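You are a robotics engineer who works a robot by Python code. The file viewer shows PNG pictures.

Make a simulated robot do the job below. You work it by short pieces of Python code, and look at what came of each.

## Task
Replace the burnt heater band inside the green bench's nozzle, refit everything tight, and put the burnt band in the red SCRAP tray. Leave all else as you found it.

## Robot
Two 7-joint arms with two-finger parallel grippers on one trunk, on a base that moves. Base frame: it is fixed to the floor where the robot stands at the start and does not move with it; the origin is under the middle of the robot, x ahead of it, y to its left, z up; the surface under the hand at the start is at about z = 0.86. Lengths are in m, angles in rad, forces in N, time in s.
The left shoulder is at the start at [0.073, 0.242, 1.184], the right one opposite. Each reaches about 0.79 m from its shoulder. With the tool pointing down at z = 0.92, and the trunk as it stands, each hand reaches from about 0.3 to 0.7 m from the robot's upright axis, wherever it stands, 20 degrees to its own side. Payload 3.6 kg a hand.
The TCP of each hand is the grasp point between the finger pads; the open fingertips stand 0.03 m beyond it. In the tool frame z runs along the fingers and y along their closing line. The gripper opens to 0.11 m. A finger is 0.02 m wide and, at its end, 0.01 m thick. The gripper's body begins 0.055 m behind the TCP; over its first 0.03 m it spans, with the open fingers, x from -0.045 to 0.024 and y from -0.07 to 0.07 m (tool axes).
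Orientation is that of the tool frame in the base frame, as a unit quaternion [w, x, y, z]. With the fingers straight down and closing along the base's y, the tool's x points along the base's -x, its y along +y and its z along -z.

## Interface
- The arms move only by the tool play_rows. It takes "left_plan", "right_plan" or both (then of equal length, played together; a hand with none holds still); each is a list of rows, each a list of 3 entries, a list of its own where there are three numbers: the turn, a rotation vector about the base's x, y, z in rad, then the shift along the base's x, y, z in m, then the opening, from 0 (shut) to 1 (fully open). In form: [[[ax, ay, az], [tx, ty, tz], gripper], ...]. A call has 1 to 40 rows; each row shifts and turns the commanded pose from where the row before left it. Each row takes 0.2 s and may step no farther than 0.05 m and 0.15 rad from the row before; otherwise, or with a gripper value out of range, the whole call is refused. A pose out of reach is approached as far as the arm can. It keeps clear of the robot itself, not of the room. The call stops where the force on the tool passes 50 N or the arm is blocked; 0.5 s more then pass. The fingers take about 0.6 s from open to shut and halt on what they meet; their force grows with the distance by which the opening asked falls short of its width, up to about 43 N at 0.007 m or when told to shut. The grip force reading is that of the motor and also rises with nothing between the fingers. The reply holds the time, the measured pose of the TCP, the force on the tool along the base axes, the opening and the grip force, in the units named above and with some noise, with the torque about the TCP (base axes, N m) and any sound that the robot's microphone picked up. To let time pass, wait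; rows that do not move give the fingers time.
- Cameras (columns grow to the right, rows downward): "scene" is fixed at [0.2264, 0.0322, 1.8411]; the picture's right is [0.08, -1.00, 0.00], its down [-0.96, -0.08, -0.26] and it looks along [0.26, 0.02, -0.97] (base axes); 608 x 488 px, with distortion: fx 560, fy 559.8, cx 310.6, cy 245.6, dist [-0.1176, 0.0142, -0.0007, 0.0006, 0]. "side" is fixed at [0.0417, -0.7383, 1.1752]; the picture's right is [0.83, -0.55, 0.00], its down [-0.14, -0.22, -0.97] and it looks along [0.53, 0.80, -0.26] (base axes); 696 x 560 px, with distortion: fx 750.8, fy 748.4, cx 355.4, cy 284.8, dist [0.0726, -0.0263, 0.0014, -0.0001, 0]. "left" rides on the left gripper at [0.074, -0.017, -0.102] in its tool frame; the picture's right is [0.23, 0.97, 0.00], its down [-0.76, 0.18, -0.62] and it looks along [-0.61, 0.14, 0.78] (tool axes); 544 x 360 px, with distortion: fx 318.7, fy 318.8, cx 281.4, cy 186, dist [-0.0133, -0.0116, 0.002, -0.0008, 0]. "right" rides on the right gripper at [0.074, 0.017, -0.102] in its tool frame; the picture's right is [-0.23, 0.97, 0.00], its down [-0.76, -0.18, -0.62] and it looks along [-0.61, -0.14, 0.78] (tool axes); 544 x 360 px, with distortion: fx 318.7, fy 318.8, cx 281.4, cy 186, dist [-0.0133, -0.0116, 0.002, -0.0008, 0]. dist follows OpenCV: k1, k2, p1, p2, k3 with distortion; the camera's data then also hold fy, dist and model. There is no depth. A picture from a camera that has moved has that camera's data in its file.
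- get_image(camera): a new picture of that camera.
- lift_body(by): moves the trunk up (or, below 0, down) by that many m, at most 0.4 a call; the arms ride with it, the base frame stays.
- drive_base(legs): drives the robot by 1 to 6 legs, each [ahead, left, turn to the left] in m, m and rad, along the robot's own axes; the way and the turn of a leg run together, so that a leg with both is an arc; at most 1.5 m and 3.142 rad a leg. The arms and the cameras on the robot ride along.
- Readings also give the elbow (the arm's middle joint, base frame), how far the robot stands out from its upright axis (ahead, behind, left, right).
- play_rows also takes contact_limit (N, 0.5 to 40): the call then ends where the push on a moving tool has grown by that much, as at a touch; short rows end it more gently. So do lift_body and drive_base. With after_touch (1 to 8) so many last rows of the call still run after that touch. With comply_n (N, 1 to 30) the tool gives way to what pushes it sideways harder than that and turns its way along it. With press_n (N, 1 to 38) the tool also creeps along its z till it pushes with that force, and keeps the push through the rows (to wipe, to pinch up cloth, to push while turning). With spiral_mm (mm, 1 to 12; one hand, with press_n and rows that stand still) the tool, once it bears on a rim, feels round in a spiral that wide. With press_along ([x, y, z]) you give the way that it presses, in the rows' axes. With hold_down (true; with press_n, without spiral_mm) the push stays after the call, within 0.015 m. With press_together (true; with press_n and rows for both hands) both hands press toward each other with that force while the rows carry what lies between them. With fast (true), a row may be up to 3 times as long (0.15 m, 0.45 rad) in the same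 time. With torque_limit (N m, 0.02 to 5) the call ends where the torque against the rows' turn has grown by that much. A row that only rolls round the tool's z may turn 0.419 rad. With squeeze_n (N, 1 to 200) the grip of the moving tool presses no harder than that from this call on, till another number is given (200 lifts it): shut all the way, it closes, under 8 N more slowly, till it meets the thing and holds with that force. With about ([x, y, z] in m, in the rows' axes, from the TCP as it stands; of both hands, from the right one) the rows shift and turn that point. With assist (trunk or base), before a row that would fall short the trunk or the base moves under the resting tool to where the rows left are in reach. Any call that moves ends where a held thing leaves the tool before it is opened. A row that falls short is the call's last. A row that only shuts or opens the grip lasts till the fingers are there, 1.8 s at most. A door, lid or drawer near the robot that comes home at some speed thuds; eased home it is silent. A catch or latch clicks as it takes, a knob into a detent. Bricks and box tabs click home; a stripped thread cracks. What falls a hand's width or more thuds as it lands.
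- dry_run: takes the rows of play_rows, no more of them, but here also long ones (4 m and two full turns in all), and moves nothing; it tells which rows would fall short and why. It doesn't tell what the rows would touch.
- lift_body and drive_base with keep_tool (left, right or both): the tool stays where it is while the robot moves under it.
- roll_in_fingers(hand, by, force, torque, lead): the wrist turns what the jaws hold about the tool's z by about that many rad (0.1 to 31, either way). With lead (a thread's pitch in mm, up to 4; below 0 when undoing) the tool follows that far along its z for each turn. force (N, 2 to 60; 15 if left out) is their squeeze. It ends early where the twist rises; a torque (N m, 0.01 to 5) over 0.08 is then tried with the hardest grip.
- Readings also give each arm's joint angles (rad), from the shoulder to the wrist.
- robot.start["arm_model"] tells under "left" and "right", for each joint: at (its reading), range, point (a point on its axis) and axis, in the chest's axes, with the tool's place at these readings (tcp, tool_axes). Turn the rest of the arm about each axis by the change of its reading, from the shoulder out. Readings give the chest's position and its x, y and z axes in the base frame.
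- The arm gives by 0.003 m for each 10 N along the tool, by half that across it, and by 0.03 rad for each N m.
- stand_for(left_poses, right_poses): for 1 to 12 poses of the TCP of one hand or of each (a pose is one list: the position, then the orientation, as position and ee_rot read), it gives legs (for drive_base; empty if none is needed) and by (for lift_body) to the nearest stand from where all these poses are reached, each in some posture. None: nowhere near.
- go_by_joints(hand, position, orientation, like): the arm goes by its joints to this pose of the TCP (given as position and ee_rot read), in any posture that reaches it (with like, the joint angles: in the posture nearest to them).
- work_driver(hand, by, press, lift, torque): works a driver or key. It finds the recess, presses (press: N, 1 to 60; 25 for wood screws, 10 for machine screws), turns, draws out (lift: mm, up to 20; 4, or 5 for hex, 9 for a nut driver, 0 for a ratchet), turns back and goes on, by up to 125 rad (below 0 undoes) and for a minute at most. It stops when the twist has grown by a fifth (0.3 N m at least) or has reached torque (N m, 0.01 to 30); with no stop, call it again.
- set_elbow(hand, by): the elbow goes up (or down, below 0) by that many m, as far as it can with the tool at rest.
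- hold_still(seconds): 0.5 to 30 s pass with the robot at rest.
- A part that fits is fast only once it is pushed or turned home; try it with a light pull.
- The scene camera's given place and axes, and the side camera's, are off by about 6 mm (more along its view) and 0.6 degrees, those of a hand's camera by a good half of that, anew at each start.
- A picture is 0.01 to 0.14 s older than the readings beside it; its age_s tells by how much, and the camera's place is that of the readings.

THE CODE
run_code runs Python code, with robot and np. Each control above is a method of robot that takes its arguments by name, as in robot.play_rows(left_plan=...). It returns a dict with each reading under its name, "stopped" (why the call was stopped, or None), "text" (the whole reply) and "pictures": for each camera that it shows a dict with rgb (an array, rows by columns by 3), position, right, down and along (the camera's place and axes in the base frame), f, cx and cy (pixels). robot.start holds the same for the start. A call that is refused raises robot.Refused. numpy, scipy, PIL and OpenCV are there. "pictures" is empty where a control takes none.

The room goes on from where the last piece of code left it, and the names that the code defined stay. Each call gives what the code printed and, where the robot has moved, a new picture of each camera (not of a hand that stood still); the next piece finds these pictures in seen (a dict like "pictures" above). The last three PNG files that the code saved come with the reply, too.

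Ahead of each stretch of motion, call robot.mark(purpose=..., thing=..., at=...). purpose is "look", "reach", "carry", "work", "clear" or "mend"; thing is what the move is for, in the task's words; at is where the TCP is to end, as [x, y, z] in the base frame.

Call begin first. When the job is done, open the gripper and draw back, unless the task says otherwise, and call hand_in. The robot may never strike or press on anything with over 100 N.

Request:
begin()

```text
The code runs in /workdir/runs/start0.
time: 0.0
left_position: [0.4098, 0.2964, 1.0397]
left_ee_rot: [-0.001, -0.001, 1.0, -0.001]
left_force: [-0.3, -0.8, -0.8]
left_ft_torque: [0.0, 0.0, 0.04]
left_grip_width: 0.1101
left_finger_force: 0.0
left_joint angles: [1.557, 1.134, -1.216, 2.119, 2.417, -2.232, 1.777]
left_elbow: [0.2288, 0.5134, 1.172]
right_position: [0.3897, -0.1364, 1.0936]
right_ee_rot: [-0.001, 0.0, 1.0, 0.0]
right_force: [0.4, 0.2, -0.7]
right_ft_torque: [0.01, -0.01, 0.02]
right_grip_width: 0.11
right_finger_force: 0.1
right_joint angles: [2.183, 0.674, -1.751, 2.11, -1.763, 1.799, -2.316]
right_elbow: [0.3098, -0.4162, 1.2955]
trunk travel left (down, up): [-0.3, 0.463]
robot x, y, heading: [-0.0013, 0.0004, -0.003]
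stands out: [0.466, 0.27, 0.584, 0.479]
chest position: [0.0546, 0.0002, 1.1862]
chest axes: [[0.989, 0.0, -0.1479], [0.0, 1.0, -0.0001], [0.1479, 0.0001, 0.989]]
at 0 s; pictures: scene, right, left, side
```

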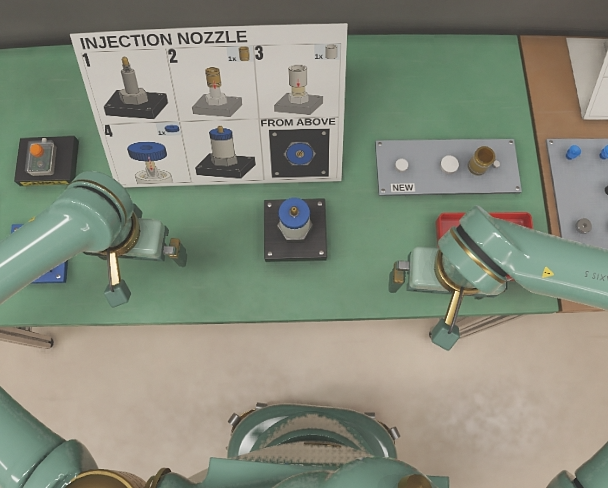

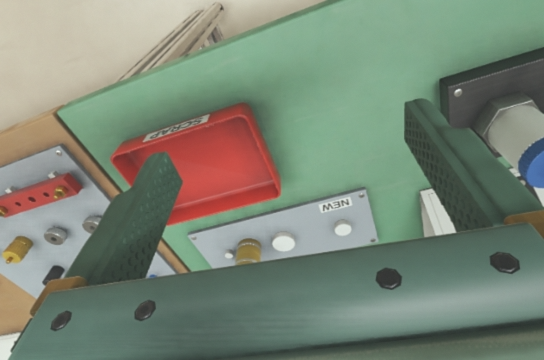

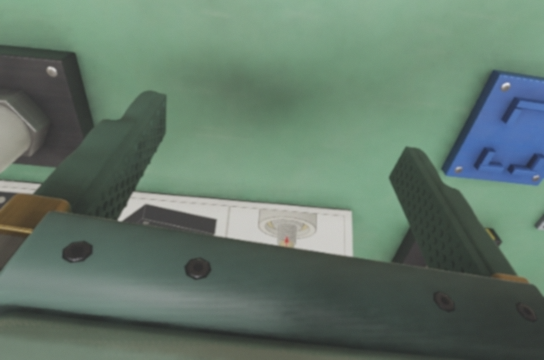

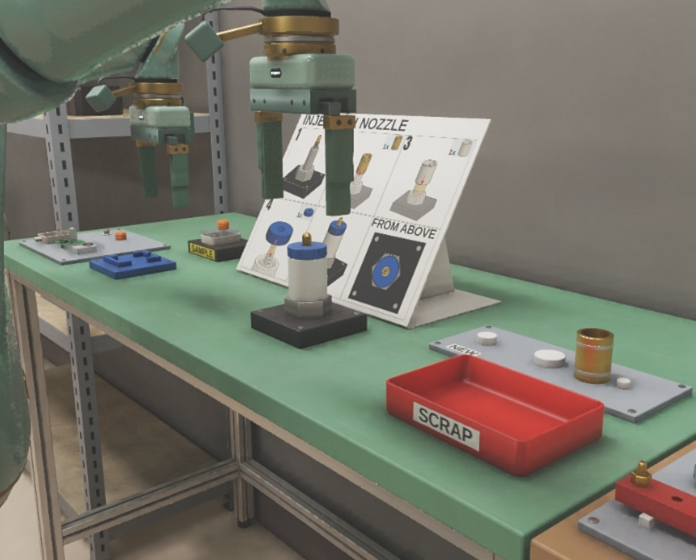

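```python
from PIL import Image
import cv2
P=robot.start['pictures']
print(P.keys(), {k:v for k,v in P['scene'].items() if k!='rgb'})
print({k:v for k,v in P['side'].items() if k!='rgb'})
def crop(p,box,s,name):
    im=Image.fromarray(p['rgb'] if isinstance(p,dict) else p).crop(box)
    im=im.resize((int(im.width*s),int(im.height*s)),Image.BICUBIC); im.save(name)
crop(P['scene'],(60,15,360,195),4,'a.png')
crop(P['side'],(220,100,510,360),4,'b.png')
crop(P['scene'],(240,120,560,290),4,'c.png')
print(robot.start.keys())
```

```text
dict_keys(['scene', 'right', 'left', 'side']) {'position': array([0.2264, 0.0322, 1.8411]), 'right': array([ 0.081 , -0.9967,  0.    ]), 'down': array([-0.9631, -0.0783, -0.2574]), 'along': array([ 0.2566,  0.0209, -0.9663]), 'f': 560.0, 'cx': 310.6, 'cy': 245.6, 'fy': 559.8, 'dist': array([-0.1176,  0.0142, -0.0007,  0.0006,  0.    ]), 'model': 'radial', 'age_s': 0.037}
{'position': array([ 0.0417, -0.7383,  1.1752]), 'right': array([ 0.833 , -0.5533,  0.    ]), 'down': array([-0.1439, -0.2167, -0.9656]), 'along': array([ 0.5342,  0.8043, -0.2601]), 'f': 750.8, 'cx': 355.4, 'cy': 284.8, 'fy': 748.4, 'dist': array([ 0.0726, -0.0263,  0.0014, -0.0001,  0.    ]), 'model': 'radial', 'age_s': 0.04}
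dict_keys(['stopped', 'text', 'time', 'left_position', 'left_ee_rot', 'left_force', 'left_ft_torque', 'left_grip_width', 'left_finger_force', 'left_joint angles', 'left_elbow', 'right_position', 'right_ee_rot', 'right_force', 'right_ft_torque', 'right_grip_width', 'right_finger_force', 'right_joint angles', 'right_elbow', 'trunk travel left (down, up)', 'robot x, y, heading', 'stands out', 'chest position', 'chest axes', 'pictures', 'arm_model'])
at 0 s; pictures: a.png, b.png, c.png
```

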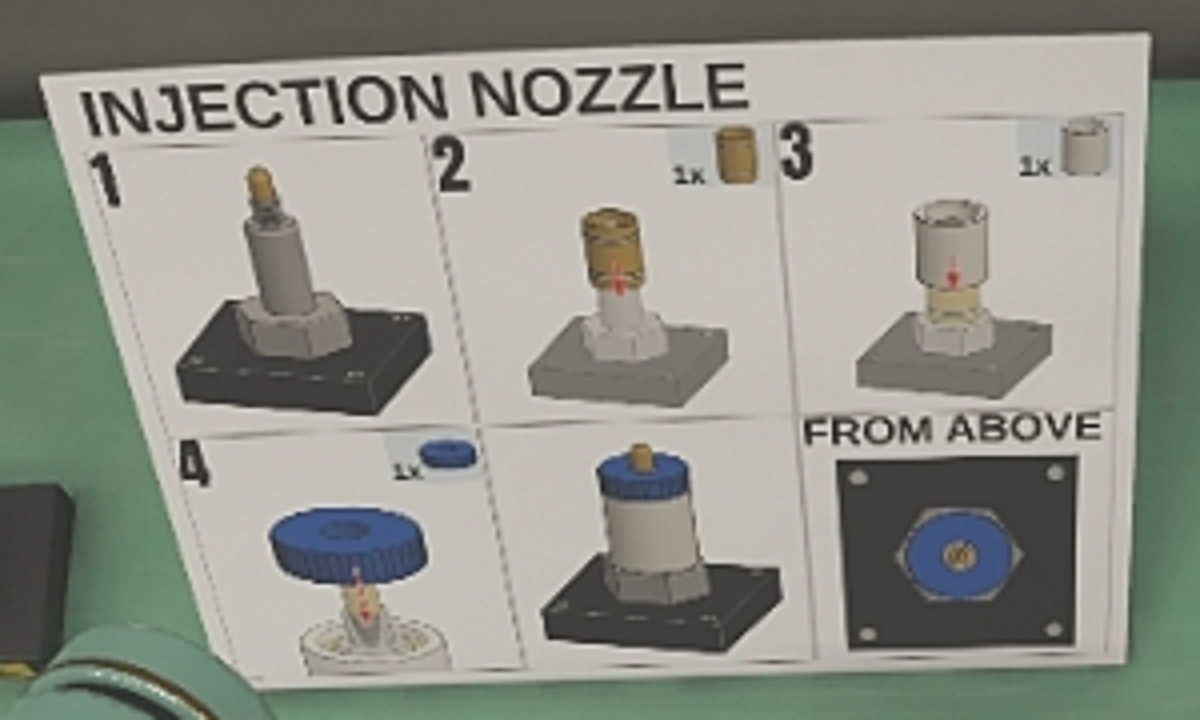

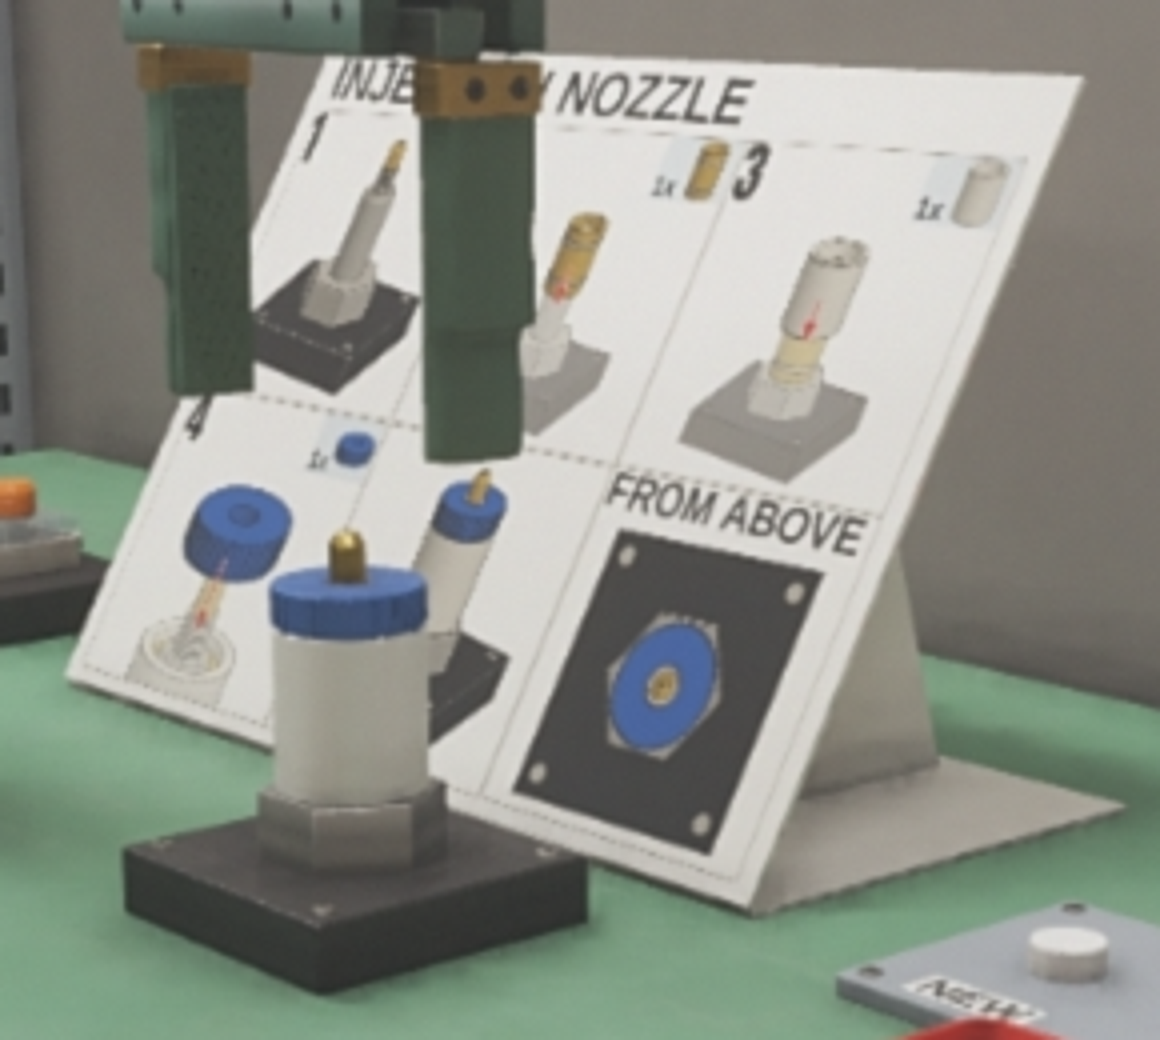

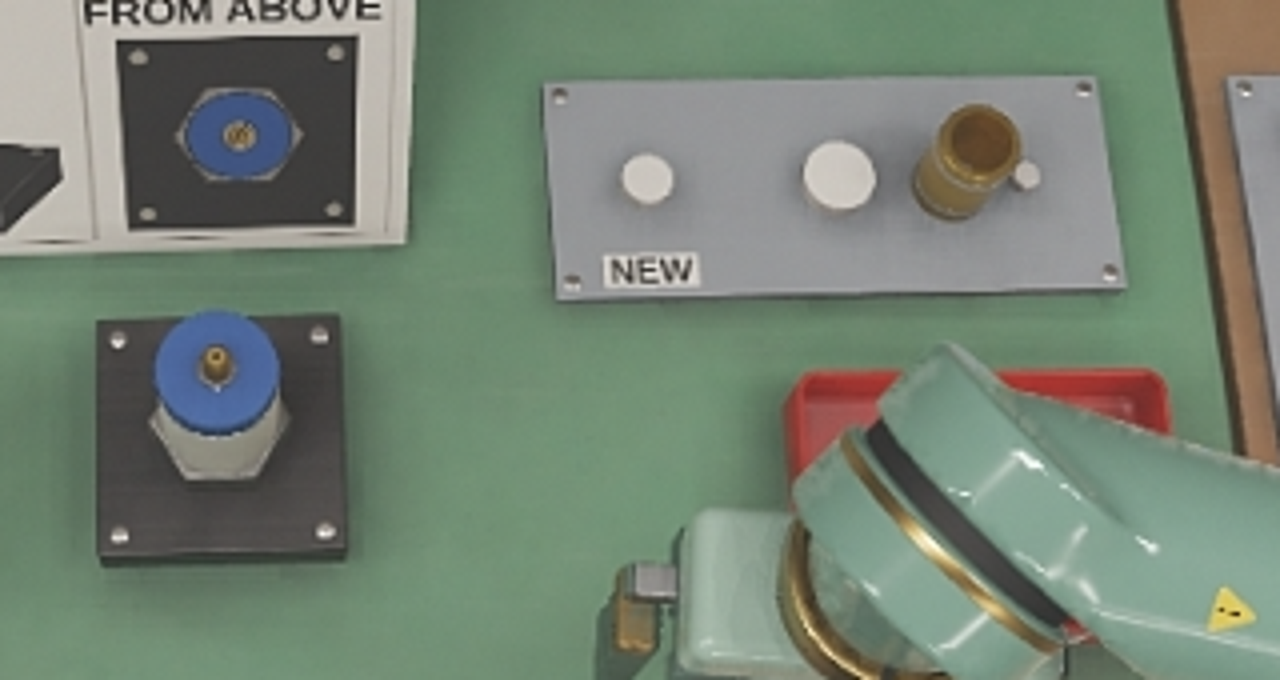

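```python
from scipy.spatial.transform import Rotation as Rot
def K(p): return np.array([[p['f'],0,p['cx']],[0,p.get('fy',p['f']),p['cy']],[0,0,1.]])
def Rm(p): return np.array([p['right'],p['down'],p['along']])
def ray(p,u,v):
    n=cv2.undistortPointsIter(np.array([[[u,v]]],float),K(p),np.array(p['dist'],float),None,None,(3,100,1e-10))[0,0]
    d=Rm(p).T@np.array([n[0],n[1],1]); return np.array(p['position']),d/np.linalg.norm(d)
def onz(p,u,v,z):
    o,d=ray(p,u,v); return o+d*(z-o[2])/d[2]
def proj(p,X):
    X=np.atleast_2d(np.array(X,float)); c=(X-p['position'])@Rm(p).T
    return cv2.projectPoints(c,np.zeros(3),np.zeros(3),K(p),np.array(p['dist'],float))[0][:,0]
def tri(*obs):
    A=np.zeros((3,3));b=np.zeros(3);rs=[]
    for p,u,v in obs:
        o,d=ray(p,u,v);M=np.eye(3)-np.outer(d,d);A+=M;b+=M@o;rs.append((o,M))
    X=np.linalg.solve(A,b); return X.round(4),[round(float(np.linalg.norm(M@(X-o))),4) for o,M in rs]
S=P['scene'];D=P['side'];Rr=P['right'];Ll=P['left']
def c2(box,s,u,v): return box[0]+(u+.5)/s-.5, box[1]+(v+.5)/s-.5
bs=(240,120);bd=(220,100)
print('tip',tri((S,*c2(bs,4,216,356)),(D,*c2(bd,4,347,532))))
print('nut top',tri((S,*c2(bs,4,217,371)),(D,*c2(bd,4,349,582))))
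print('plate corner near right top',tri((S,*c2(bs,4,347,548)),(D,*c2(bd,4,322,925))))
print('plate corner near left top',tri((S,*c2(bs,4,99,556)),(D,*c2(bd,4,123,851))))
print('plate corner far right top',tri((S,*c2(bs,4,341,314)),(D,*c2(bd,4,588,860))))
crop(D,(370,300,696,490),4,'a.png')
crop(Rr,(90,80,400,280),4,'b.png')
crop(Rr,(420,40,544,200),6,'c.png')
```

```text
tip (array([0.5115, 0.0826, 0.9902]), [0.0002, 0.0002])
nut top (array([0.5111, 0.0823, 0.9737]), [0.0008, 0.0008])
plate corner near right top (array([0.4646, 0.0229, 0.8827]), [0.0016, 0.0016])
plate corner near left top (array([0.4519, 0.1321, 0.8806]), [0.0008, 0.0008])
plate corner far right top (array([0.5722, 0.0343, 0.8822]), [0.0002, 0.0002])
at 0 s; pictures: a.png, b.png, c.png
```

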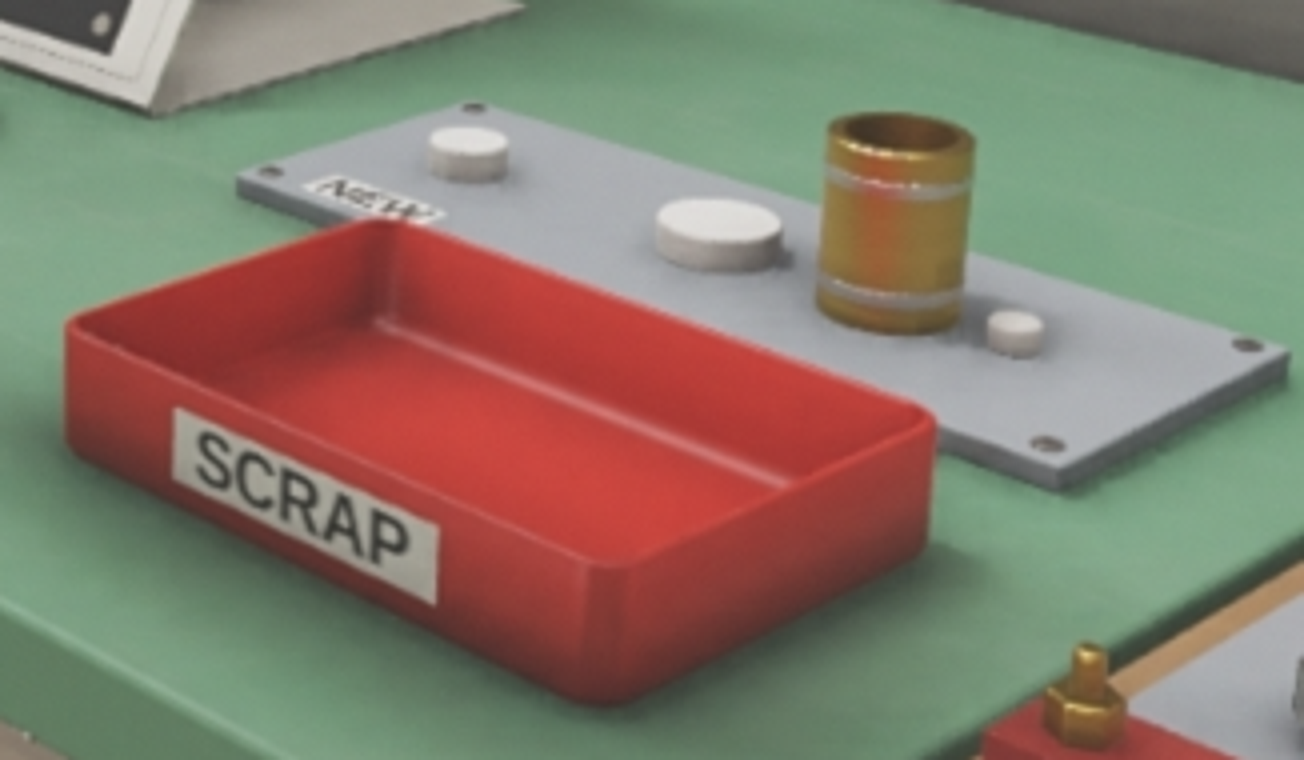

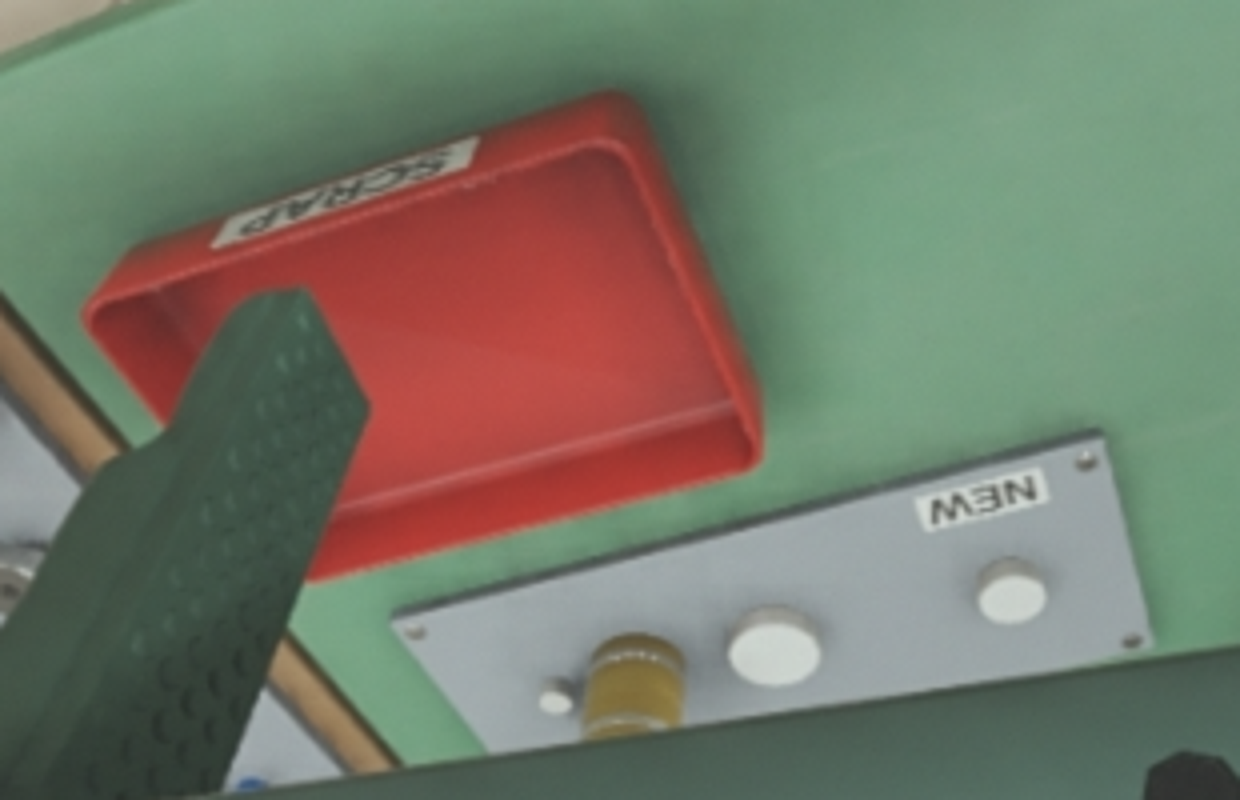

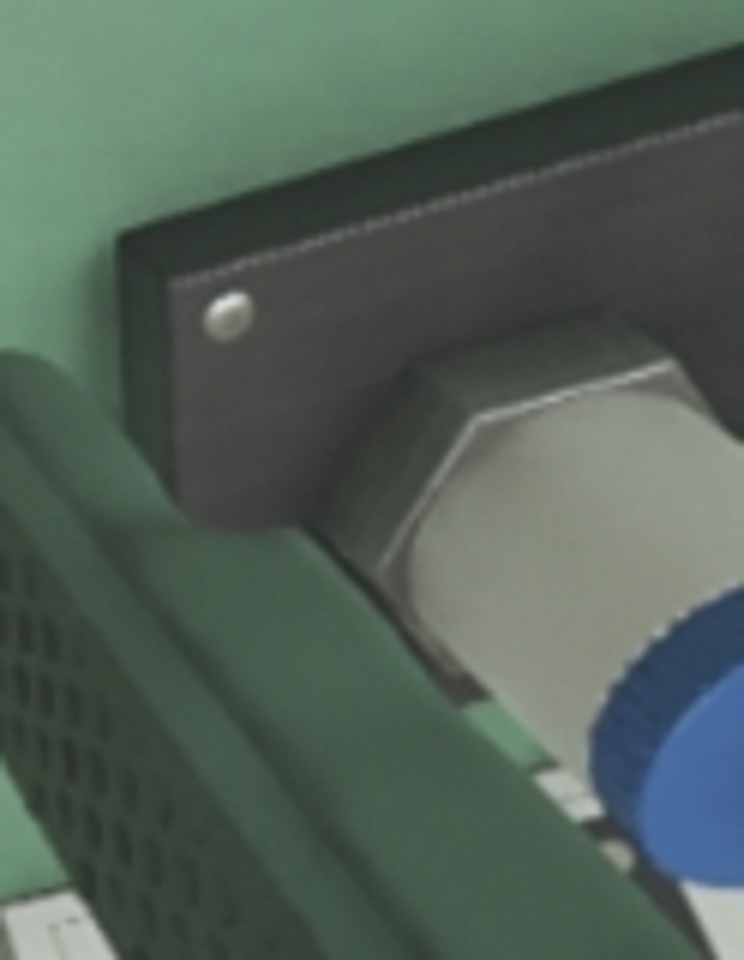

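```python
from scipy.optimize import least_squares
bd2=(370,300);br=(90,80);br2=(420,40)
obs={
'nFL':[('S',c2(bs,4,560,96)),('D',c2(bd2,4,474,107)),('R',c2(br,4,1132,641))],
'nNL':[('S',c2(bs,4,572,281)),('D',c2(bd2,4,270,172)),('R',c2(br,4,1086,461))],
'nFR':[('S',c2(bs,4,1084,89)),('D',c2(bd2,4,1247,344))],
'nNR':[('S',c2(bs,4,1109,272)),('D',c2(bd2,4,1047,443)),('R',c2(br,4,415,632))],
'A':[('S',c2(bs,4,648,179)),('D',c2(bd2,4,468,140)),('R',c2(br,4,1012,597))],
'B':[('S',c2(bs,4,839,175)),('D',c2(bd2,4,719,217)),('R',c2(br,4,774,654))],
'C':[('S',c2(bs,4,1026,176)),('D',c2(bd2,4,1015,320)),('R',c2(br,4,554,702))],
'band':[('S',c2(bs,4,980,143)),('D',c2(bd2,4,900,133))],
'pNR':[('S',c2(bs,4,325,531)),('D',c2(bd,4,322,909)),('R',c2(br2,6,228,316))],
'pNL':[('S',c2(bs,4,119,536)),('D',c2(bd,4,163,845)),('L',(52,71))],
'pFR':[('S',c2(bs,4,319,335)),('D',c2(bd,4,547,853))],
'tip':[('S',c2(bs,4,216,356)),('D',c2(bd,4,347,532))],
'nut':[('S',c2(bs,4,217,371)),('D',c2(bd,4,349,582))],
}
cams={'S':S,'D':D,'R':Rr,'L':Ll}
grp={'S':'S','D':'D','R':'R','L':'L'}
def adj(p,d):
    q=dict(p);R0=Rm(p)
    q['position']=np.array(p['position'])+R0.T@d[:3]
    R1=Rot.from_rotvec(d[3:]).as_matrix()@R0
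    q['right'],q['down'],q['along']=R1
    return q
def BA(obs,cams,grp,extra=None):
    names=list(obs);G=['S','D','R','L']
    X0=[tri(*[(cams[c],*uv) for c,uv in obs[n]])[0] for n in names]
    sig={'S':[.004,.004,.006,.007,.007,.007],'D':[.004,.004,.006,.007,.007,.007],'R':[.002,.002,.003,.004,.004,.004],'L':[.002,.002,.003,.004,.004,.004]}
    def f(x):
        dd={g:x[6*i:6*i+6] for i,g in enumerate(G)};X=x[24:].reshape(-1,3)
        cc={c:adj(cams[c],dd[grp[c]]) for c in cams};r=[]
        for n,Xi in zip(names,X):
            for c,uv in obs[n]: r+=list((proj(cc[c],Xi)[0]-uv)/0.5)
        for g in G: r+=list(dd[g]/sig[g])
        if extra: r+=list(extra(dict(zip(names,X)),cc))
        return np.array(r)
    s=least_squares(f,np.r_[np.zeros(24),np.ravel(X0)],x_scale=0.003)
    dd={g:s.x[6*i:6*i+6] for i,g in enumerate(G)}
    return dict(zip(names,s.x[24:].reshape(-1,3))),dd,s
def ex(X,cc): return [(X[a][2]-X['nFL'][2])/.0003 for a in('nNL','nFR','nNR')]+[(X[a][2]-X['pNR'][2])/.0003 for a in ('pNL','pFR')]+list((X['tip']-X['nut'])[:2]/.0003)
X,dd,s=BA(obs,cams,grp,ex)
for k in X: print(k,X[k].round(4))
print({k:v.round(4) for k,v in dd.items()},s.cost)
Sa=adj(S,dd['S']);Da=adj(D,dd['D'])
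def width(p,b,s,u1,u2,v,Xc):
    o,d1=ray(p,*c2(b,s,u1,v));o,d2=ray(p,*c2(b,s,u2,v));return np.linalg.norm(Xc-o)*np.linalg.norm(d1-d2)
print('nut',width(Da,bd,4,271,428,600,X['nut']),'sleeve',width(Da,bd,4,273,430,700,X['nut']),'tip',width(Da,bd,4,329,365,560,X['nut']))
print('band',width(Da,bd2,4,826,974,150,X['band']),'inner',width(Da,bd2,4,843,957,133,X['band']),'A',width(Da,bd2,4,428,509,150,X['A']),'B',width(Da,bd2,4,655,783,230,X['B']),'C',width(Da,bd2,4,987,1044,330,X['C']))
def zat(p,b,s,u,v,xy,r=0):
    o,d=ray(p,*c2(b,s,u,v));h=np.linalg.norm(np.array(xy[:2])-o[:2])-r;return o[2]+d[2]*h/np.linalg.norm(d[:2])
for n,v in [('nut top',597),('nut bot',640),('sleeve bot',811)]: print(n,zat(Da,bd,4,350,v,X['nut'],.0255))
print('band bot',zat(Da,bd2,4,890,334,X['band'],.02))
print('table',zat(Da,bd,4,322,994,[.4646,.0229]))
for n,(u,v) in dict(NL=(66,322),FL=(385,214),FR=(940,412),NR=(607,572)).items(): print(n,onz(Da,*c2(bd2,4,u,v),.895).round(3))
print(onz(Sa,*c2(bs,4,795,370),.895),onz(Sa,*c2(bs,4,1165,370),.895))
print('card',tri((Sa,342,181),(Da,*c2(bd,4,752,910))),tri((Sa,347,23),(Da,*c2(bd,4,1083,76))))
```

```text
nFL [ 0.6991 -0.0659  0.8686]
nNL [ 0.6052 -0.0762  0.8686]
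nFR [ 0.7267 -0.3195  0.8686]
nNR [ 0.6331 -0.3297  0.8686]
A [ 0.6557 -0.1082  0.8777]
B [ 0.6657 -0.1979  0.8783]
C [ 0.6752 -0.2879  0.8761]
band [ 0.6697 -0.2528  0.9181]
pNR [0.4741 0.0285 0.8845]
pNL [0.4644 0.1179 0.8845]
pFR [0.5639 0.0381 0.8845]
tip [0.5142 0.0775 0.9905]
nut [0.5142 0.0775 0.974 ]
{'S': array([ 0.0013, -0.0013,  0.0038, -0.0021, -0.0046,  0.0015]), 'D': array([ 0.0012,  0.0005, -0.0007,  0.0002, -0.003 , -0.0059]), 'R': array([-0.0002, -0.0012, -0.0026, -0.0007, -0.0004,  0.0016]), 'L': array([ 0.0002,  0.001 ,  0.0011,  0.0012, -0.0005,  0.0007])} 4.825018275411371
nut 0.05010829013980174 sleeve 0.05016624891795768 tip 0.011483569748069708
band 0.03655730729100577 inner 0.028170645609043924 A 0.024098880444188592 B 0.034444977090960706 C 0.013614070201127204
nut top 0.9747661967533386
nut bot 0.9609660588024365
sleeve bot 0.9050282644531734
band bot 0.8694453914411017
table 0.860354613970765
NL [ 0.445 -0.19   0.895]
FL [ 0.56  -0.177  0.895]
FR [ 0.576 -0.342  0.895]
NR [ 0.458 -0.356  0.895]
[ 0.56207822 -0.17497598  0.895     ] [ 0.57689218 -0.34466563  0.895     ]
card (array([ 6.185e-01, -3.000e-04,  8.649e-01]), [0.0, 0.0]) (array([0.7683, 0.0176, 1.1271]), [0.0009, 0.0009])
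at 0 s; pictures: none, as the robot has not moved
```

```python
def q2R(q): return Rot.from_quat([q[1],q[2],q[3],q[0]])
def R2q(R): x,y,z,w=R.as_quat(); return [w,x,y,z]
st=robot.start
def overlay(p,pts,box,s,name,col=(255,0,0)):
    im=np.array(Image.fromarray(p['rgb']).crop(box).resize((int((box[2]-box[0])*s),int((box[3]-box[1])*s)),Image.BICUBIC))
    for u,v in proj(p,pts):
        cv2.circle(im,(int(round((u-box[0]+.5)*s-.5)),int(round((v-box[1]+.5)*s-.5))),2,col,-1)
    Image.fromarray(im).save(name)
def tips(r,h):
    w=r[h+'_grip_width']/2
    return np.array([np.array(r[h+'_position'])+q2R(r[h+'_ee_rot']).apply([a,sg*(w+b),.03]) for a in(-.01,.01) for sg in(-1,1) for b in(0,.01)])
overlay(Da,np.r_[tips(st,'right'),tips(st,'left')],(120,140,380,240),5,'a.png')
overlay(adj(Rr,dd['R']),tips(st,'right'),(100,60,480,260),3,'b.png')
overlay(adj(Ll,dd['L']),tips(st,'left'),(100,60,480,260),3,'c.png')
DOWN=[0,0,1,0]
for tgt in ([0.67,-0.253,0.915],[0.67,-0.253,1.0],[0.514,0.078,1.1],[0.514,0.078,0.95]):
    d=np.array(tgt)-st['right_position']
    print(tgt,robot.dry_run(right_plan=[[[0,0,0],list(d),0.6]])['text'])
d=np.array([0.514,0.078,0.993])-st['left_position']
print(robot.dry_run(left_plan=[[[0,0,0],list(d),0.6]])['text'])
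print(st['arm_model'])
```

```text
[0.67, -0.253, 0.915] right hand would fall short: row 1 (row 1: joint 7 at its end (1 is at the shoulder); short by 0.067 m and 0.017 rad; another posture of the arm reaches the last pose; with assist the robot looks for a place from which the rows are in reach)
[0.67, -0.253, 1.0] right hand would fall short: row 1 (row 1: joint 7 at its end (1 is at the shoulder); short by 0.081 m and 0.0 rad; another posture of the arm reaches the last pose; with assist the robot looks for a place from which the rows are in reach)
[0.514, 0.078, 1.1] every row is in reach
[0.514, 0.078, 0.95] every row is in reach
every row is in reach
{'left': {'at': [1.55753, 1.13377, -1.21702, 2.1197, 2.41746, -2.23175, 1.77675], 'range': [[-1.15192, 2.96706], [-0.40143, 2.56563], [-2.56563, 2.56563], [0.03491, 2.51327], [-2.86234, 2.86234], [-2.86234, 2.86234], [-3.00197, 3.00197]], 'point': [[0.0194, 0.1736, 0.0002], [0.0194, 0.2416, 0.0002], [0.059, 0.3264, -0.0003], [0.1763, 0.5127, 0.0083], [0.2467, 0.4544, 0.0399], [0.3461, 0.2955, 0.0965], [0.3543, 0.2955, 0.0421]], 'axis': [[0.0, -1.0, -0.0001], [0.0128, -0.0001, 0.9999], [-0.4232, -0.906, 0.0054], [0.3018, -0.1465, -0.9421], [-0.508, 0.8114, -0.2889], [-0.9126, 0.1764, 0.3688], [-0.1484, 0.0003, 0.9889]], 'slides': [False, False, False, False, False, False, False], 'tcp': [0.3743, 0.2955, -0.0914], 'tool_axes': [[-0.9889, -0.001, -0.1484], [-0.0009, 1.0, -0.0004], [0.1484, -0.0003, -0.9889]]}, 'right': {'at': [2.18393, 0.67352, -1.75039, 2.10958, -1.76243, 1.79909, -2.3157], 'range': [[-1.15192, 2.96706], [-0.40143, 2.56563], [-2.56563, 2.56563], [0.03491, 2.51327], [-2.86234, 2.86234], [-2.86234, 2.86234], [-3.00197, 3.00197]], 'point': [[0.0194, -0.1738, 0.0002], [0.0194, -0.2418, 0.0002], [0.0792, -0.3002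, 0.0423], [0.2364, -0.414, 0.1466], [0.279, -0.3278, 0.1561], [0.3164, -0.1358, 0.1458], [0.3245, -0.1358, 0.0914]], 'axis': [[0.0, -1.0, -0.0001], [0.5758, 0.0001, -0.8176], [0.639, -0.6238, 0.45], [-0.4755, 0.1396, 0.8686], [0.191, 0.9802, -0.0529], [-0.556, 0.5869, -0.5886], [0.1474, 0.0, -0.9891]], 'slides': [False, False, False, False, False, False, False], 'tcp': [0.3445, -0.1358, -0.0422], 'tool_axes': [[-0.9891, -0.0002, -0.1474], [-0.0002, 1.0, 0.0], [0.1474, 0.0, -0.9891]]}}
at 0 s; pictures: scene, side, a.png, b.png, c.png
```

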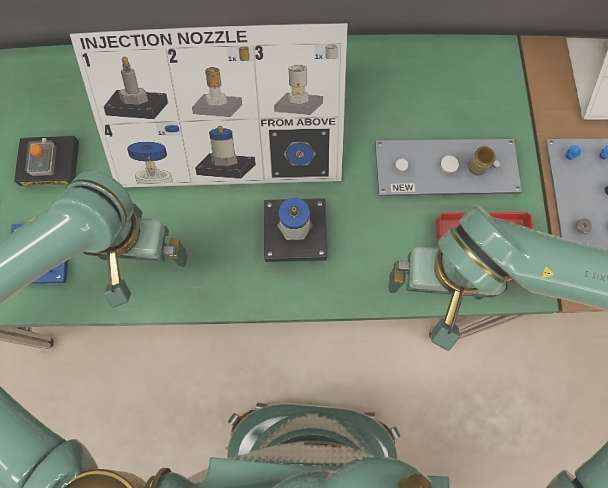

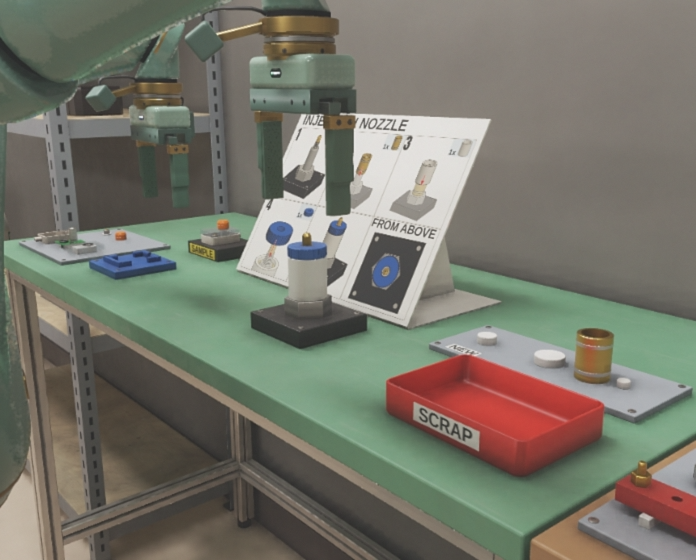

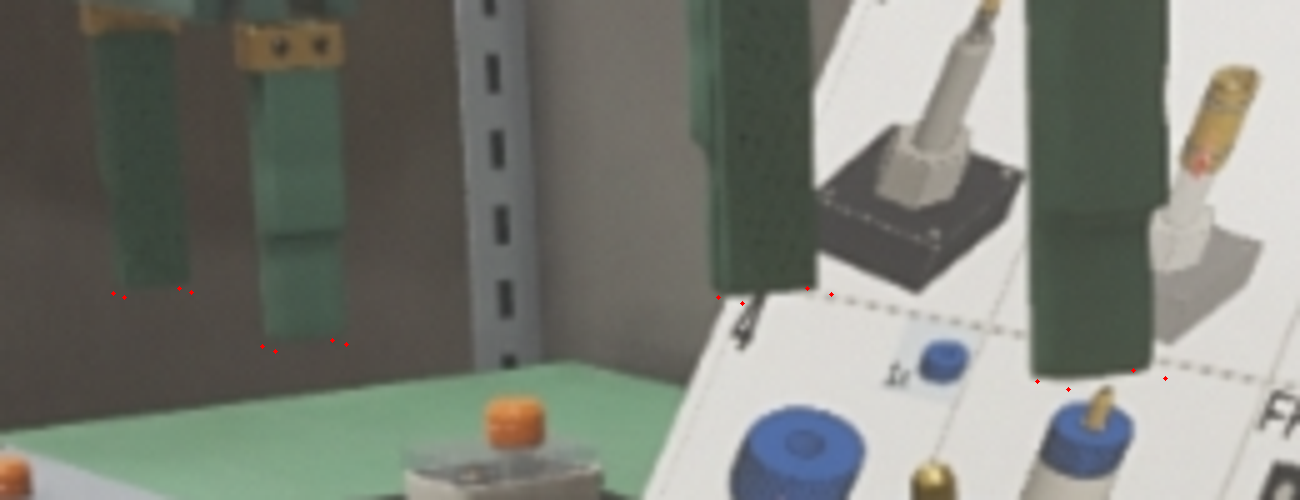

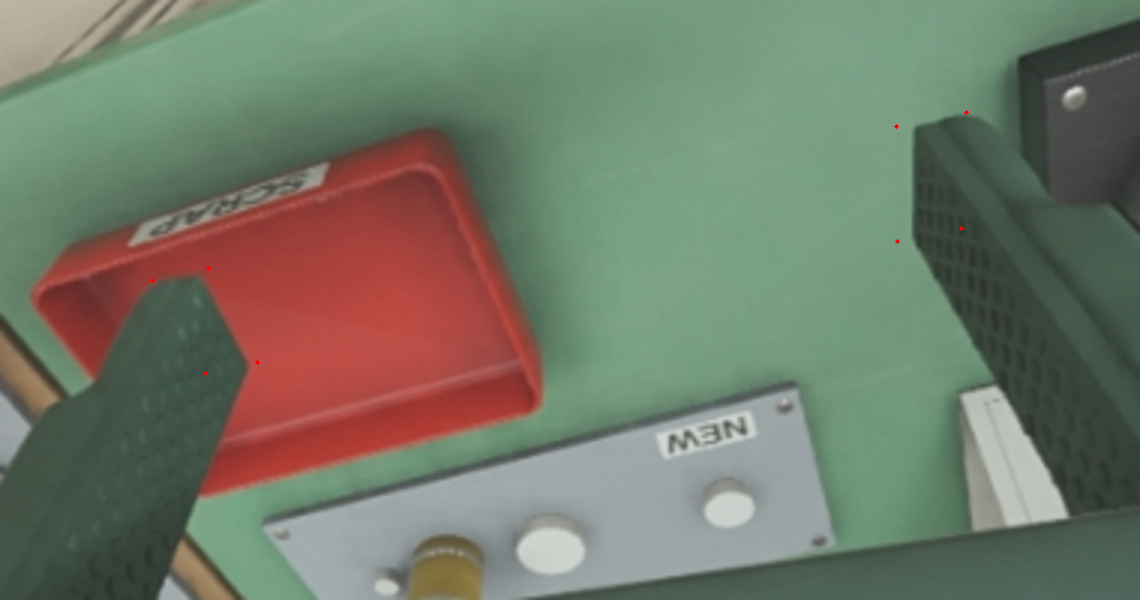

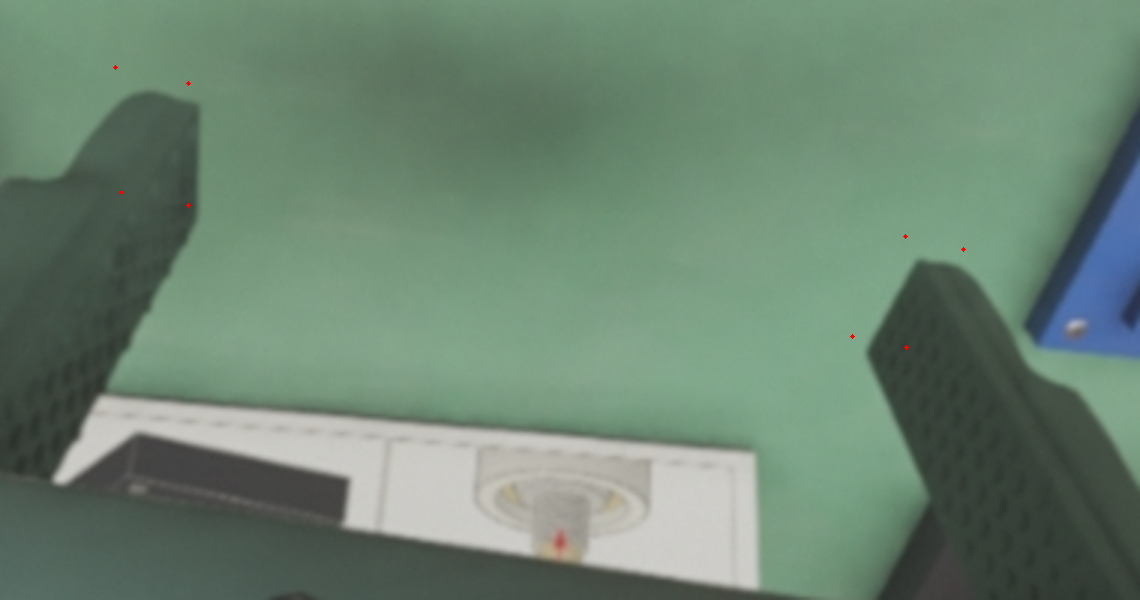

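```python
last=dict(robot.start)
log=[]
def Rdown(yaw): return Rot.from_rotvec([0,0,yaw])*q2R([0,0,1,0])
def keep(r):
    global last
    last=r; return r
def show(r,hs=('left','right')):
    print('stopped:',r['stopped'],'t',r['time'])
    for h in hs:
        e=(q2R(r[h+'_ee_rot'])*Rdown(0).inv())
        yaw=e.as_euler('ZYX')[0]; zt=q2R(r[h+'_ee_rot']).apply([0,0,1])
        print(h,np.round(r[h+'_position'],4),'yaw %.3f'%yaw,'zt',zt[:2].round(4),'F',r[h+'_force'],'T',r[h+'_ft_torque'],'w',r[h+'_grip_width'],'gf',r[h+'_finger_force'],'j',np.round(r[h+'_joint angles'],2))
def path(h,pts,R1=None,g=None,g0=None,step=0.035,blend=0.03,rstep=0.12,rspan=(0,1),gspan=(0,1),n=None,p0=None,R0=None):
    # smooth rows through pts (corners rounded), easing in and out
    p0=np.array(last[h+'_position'] if p0 is None else p0,float);R0=q2R(last[h+'_ee_rot']) if R0 is None else R0
    W=[p0]+[np.array(p,float) for p in pts];C=[W[0]]
    for i in range(1,len(W)-1):
        a,b,c=W[i-1],W[i],W[i+1];la,lc=np.linalg.norm(b-a),np.linalg.norm(c-b)
        bl=blend[i-1] if np.ndim(blend) else blend
        s=b+(a-b)/la*min(bl,la*(1 if i==1 else .5));e=b+(c-b)/lc*min(bl,lc*(1 if i==len(W)-2 else .5))
        for t in np.linspace(0,1,12): C.append((1-t)**2*s+2*t*(1-t)*b+t*t*e)
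    C.append(W[-1]);C=np.array(C);L=np.r_[0,np.cumsum(np.linalg.norm(np.diff(C,axis=0),axis=1)+1e-9)]
    rv=np.zeros(3) if R1 is None else (R1*R0.inv()).as_rotvec()
    if n is None: n=int(max(np.ceil(L[-1]/step),np.ceil(np.linalg.norm(rv)/rstep/(rspan[1]-rspan[0])),1))+2
    wv=np.ones(n)
    if n>=5: wv[[0,-1]]=.35;wv[[1,-2]]=.75
    elif n>=3: wv[[0,-1]]=.55
    s=np.r_[0,np.cumsum(wv)/wv.sum()]
    Pp=np.array([np.interp(s*L[-1],L,C[:,k]) for k in range(3)]).T
    sr=np.clip((s-rspan[0])/(rspan[1]-rspan[0]),0,1);sg=np.clip((s-gspan[0])/(gspan[1]-gspan[0]),0,1)
    if g0 is None: g0=G[h]
    if g is None: g=g0
    return [[(rv*(sr[i+1]-sr[i])).tolist(),(Pp[i+1]-Pp[i]).tolist(),float(g0+(g-g0)*sg[i+1])] for i in range(n)]
G={'left':1.,'right':1.}
def play(h,rows,**k):
    r=keep(robot.play_rows(**{h+'_plan':rows},**k));G[h]=rows[-1][2];show(r,(h,));return r
def still(h,n,g=None): return [[[0,0,0],[0,0,0],G[h] if g is None else g] for _ in range(n)]
N=np.array([0.5142,0.0775])
robot.mark(purpose='reach',thing='blue nut of the nozzle',at=[N[0],N[1],1.03])
r=play('left',path('left',[[N[0],N[1],1.035]],Rdown(0),g=0.68))
```

```text
stopped: None t 2.6
left [0.5164 0.0776 1.0356] yaw -0.004 zt [0.006 0.004] F [0.8, 0.6, -0.4] T [0.0, 0.01, -0.01] w 0.0753 gf 0.1 j [ 1.65  0.36 -1.34  1.53  2.28 -2.22  1.94]
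at 3 s; pictures: scene, left, side
```

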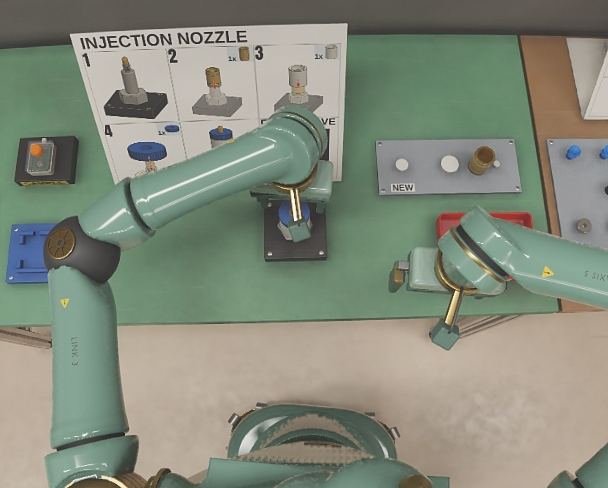

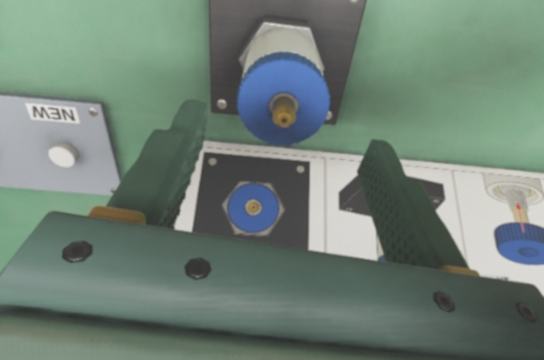

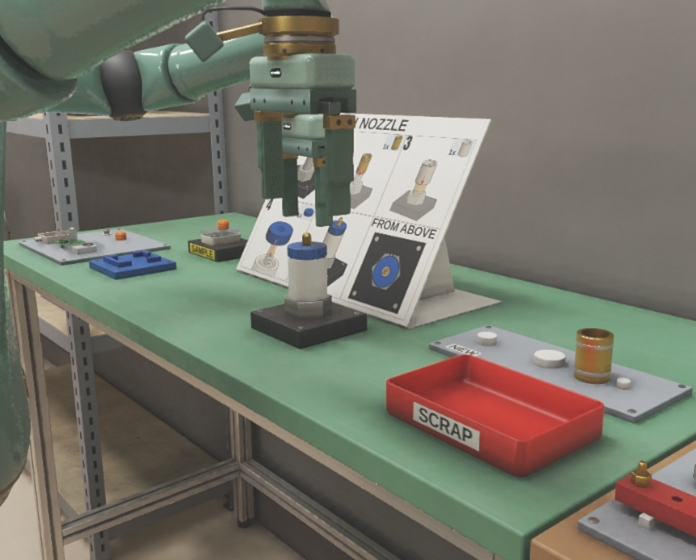

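```python
L1=seen['left'];D1=seen['side'];r1=last
print({k:v for k,v in L1.items() if k!='rgb'})
crop(L1,(170,0,410,180),5,'a.png')
crop(L1,(0,80,160,200),6,'b.png')
overlay(adj(D1,dd['D']),tips(r1,'left'),(260,170,370,280),9,'c.png')
```

```text
{'position': array([0.4416, 0.061 , 1.136 ]), 'right': array([-0.2215,  0.9751,  0.0043]), 'down': array([0.7597, 0.1698, 0.6279]), 'along': array([ 0.6115,  0.1424, -0.7783]), 'f': 318.7, 'cx': 281.4, 'cy': 186.0, 'fy': 318.8, 'dist': array([-0.0133, -0.0116,  0.002 , -0.0008,  0.    ]), 'model': 'radial', 'age_s': 0.027}
at 3 s; pictures: a.png, b.png, c.png
```

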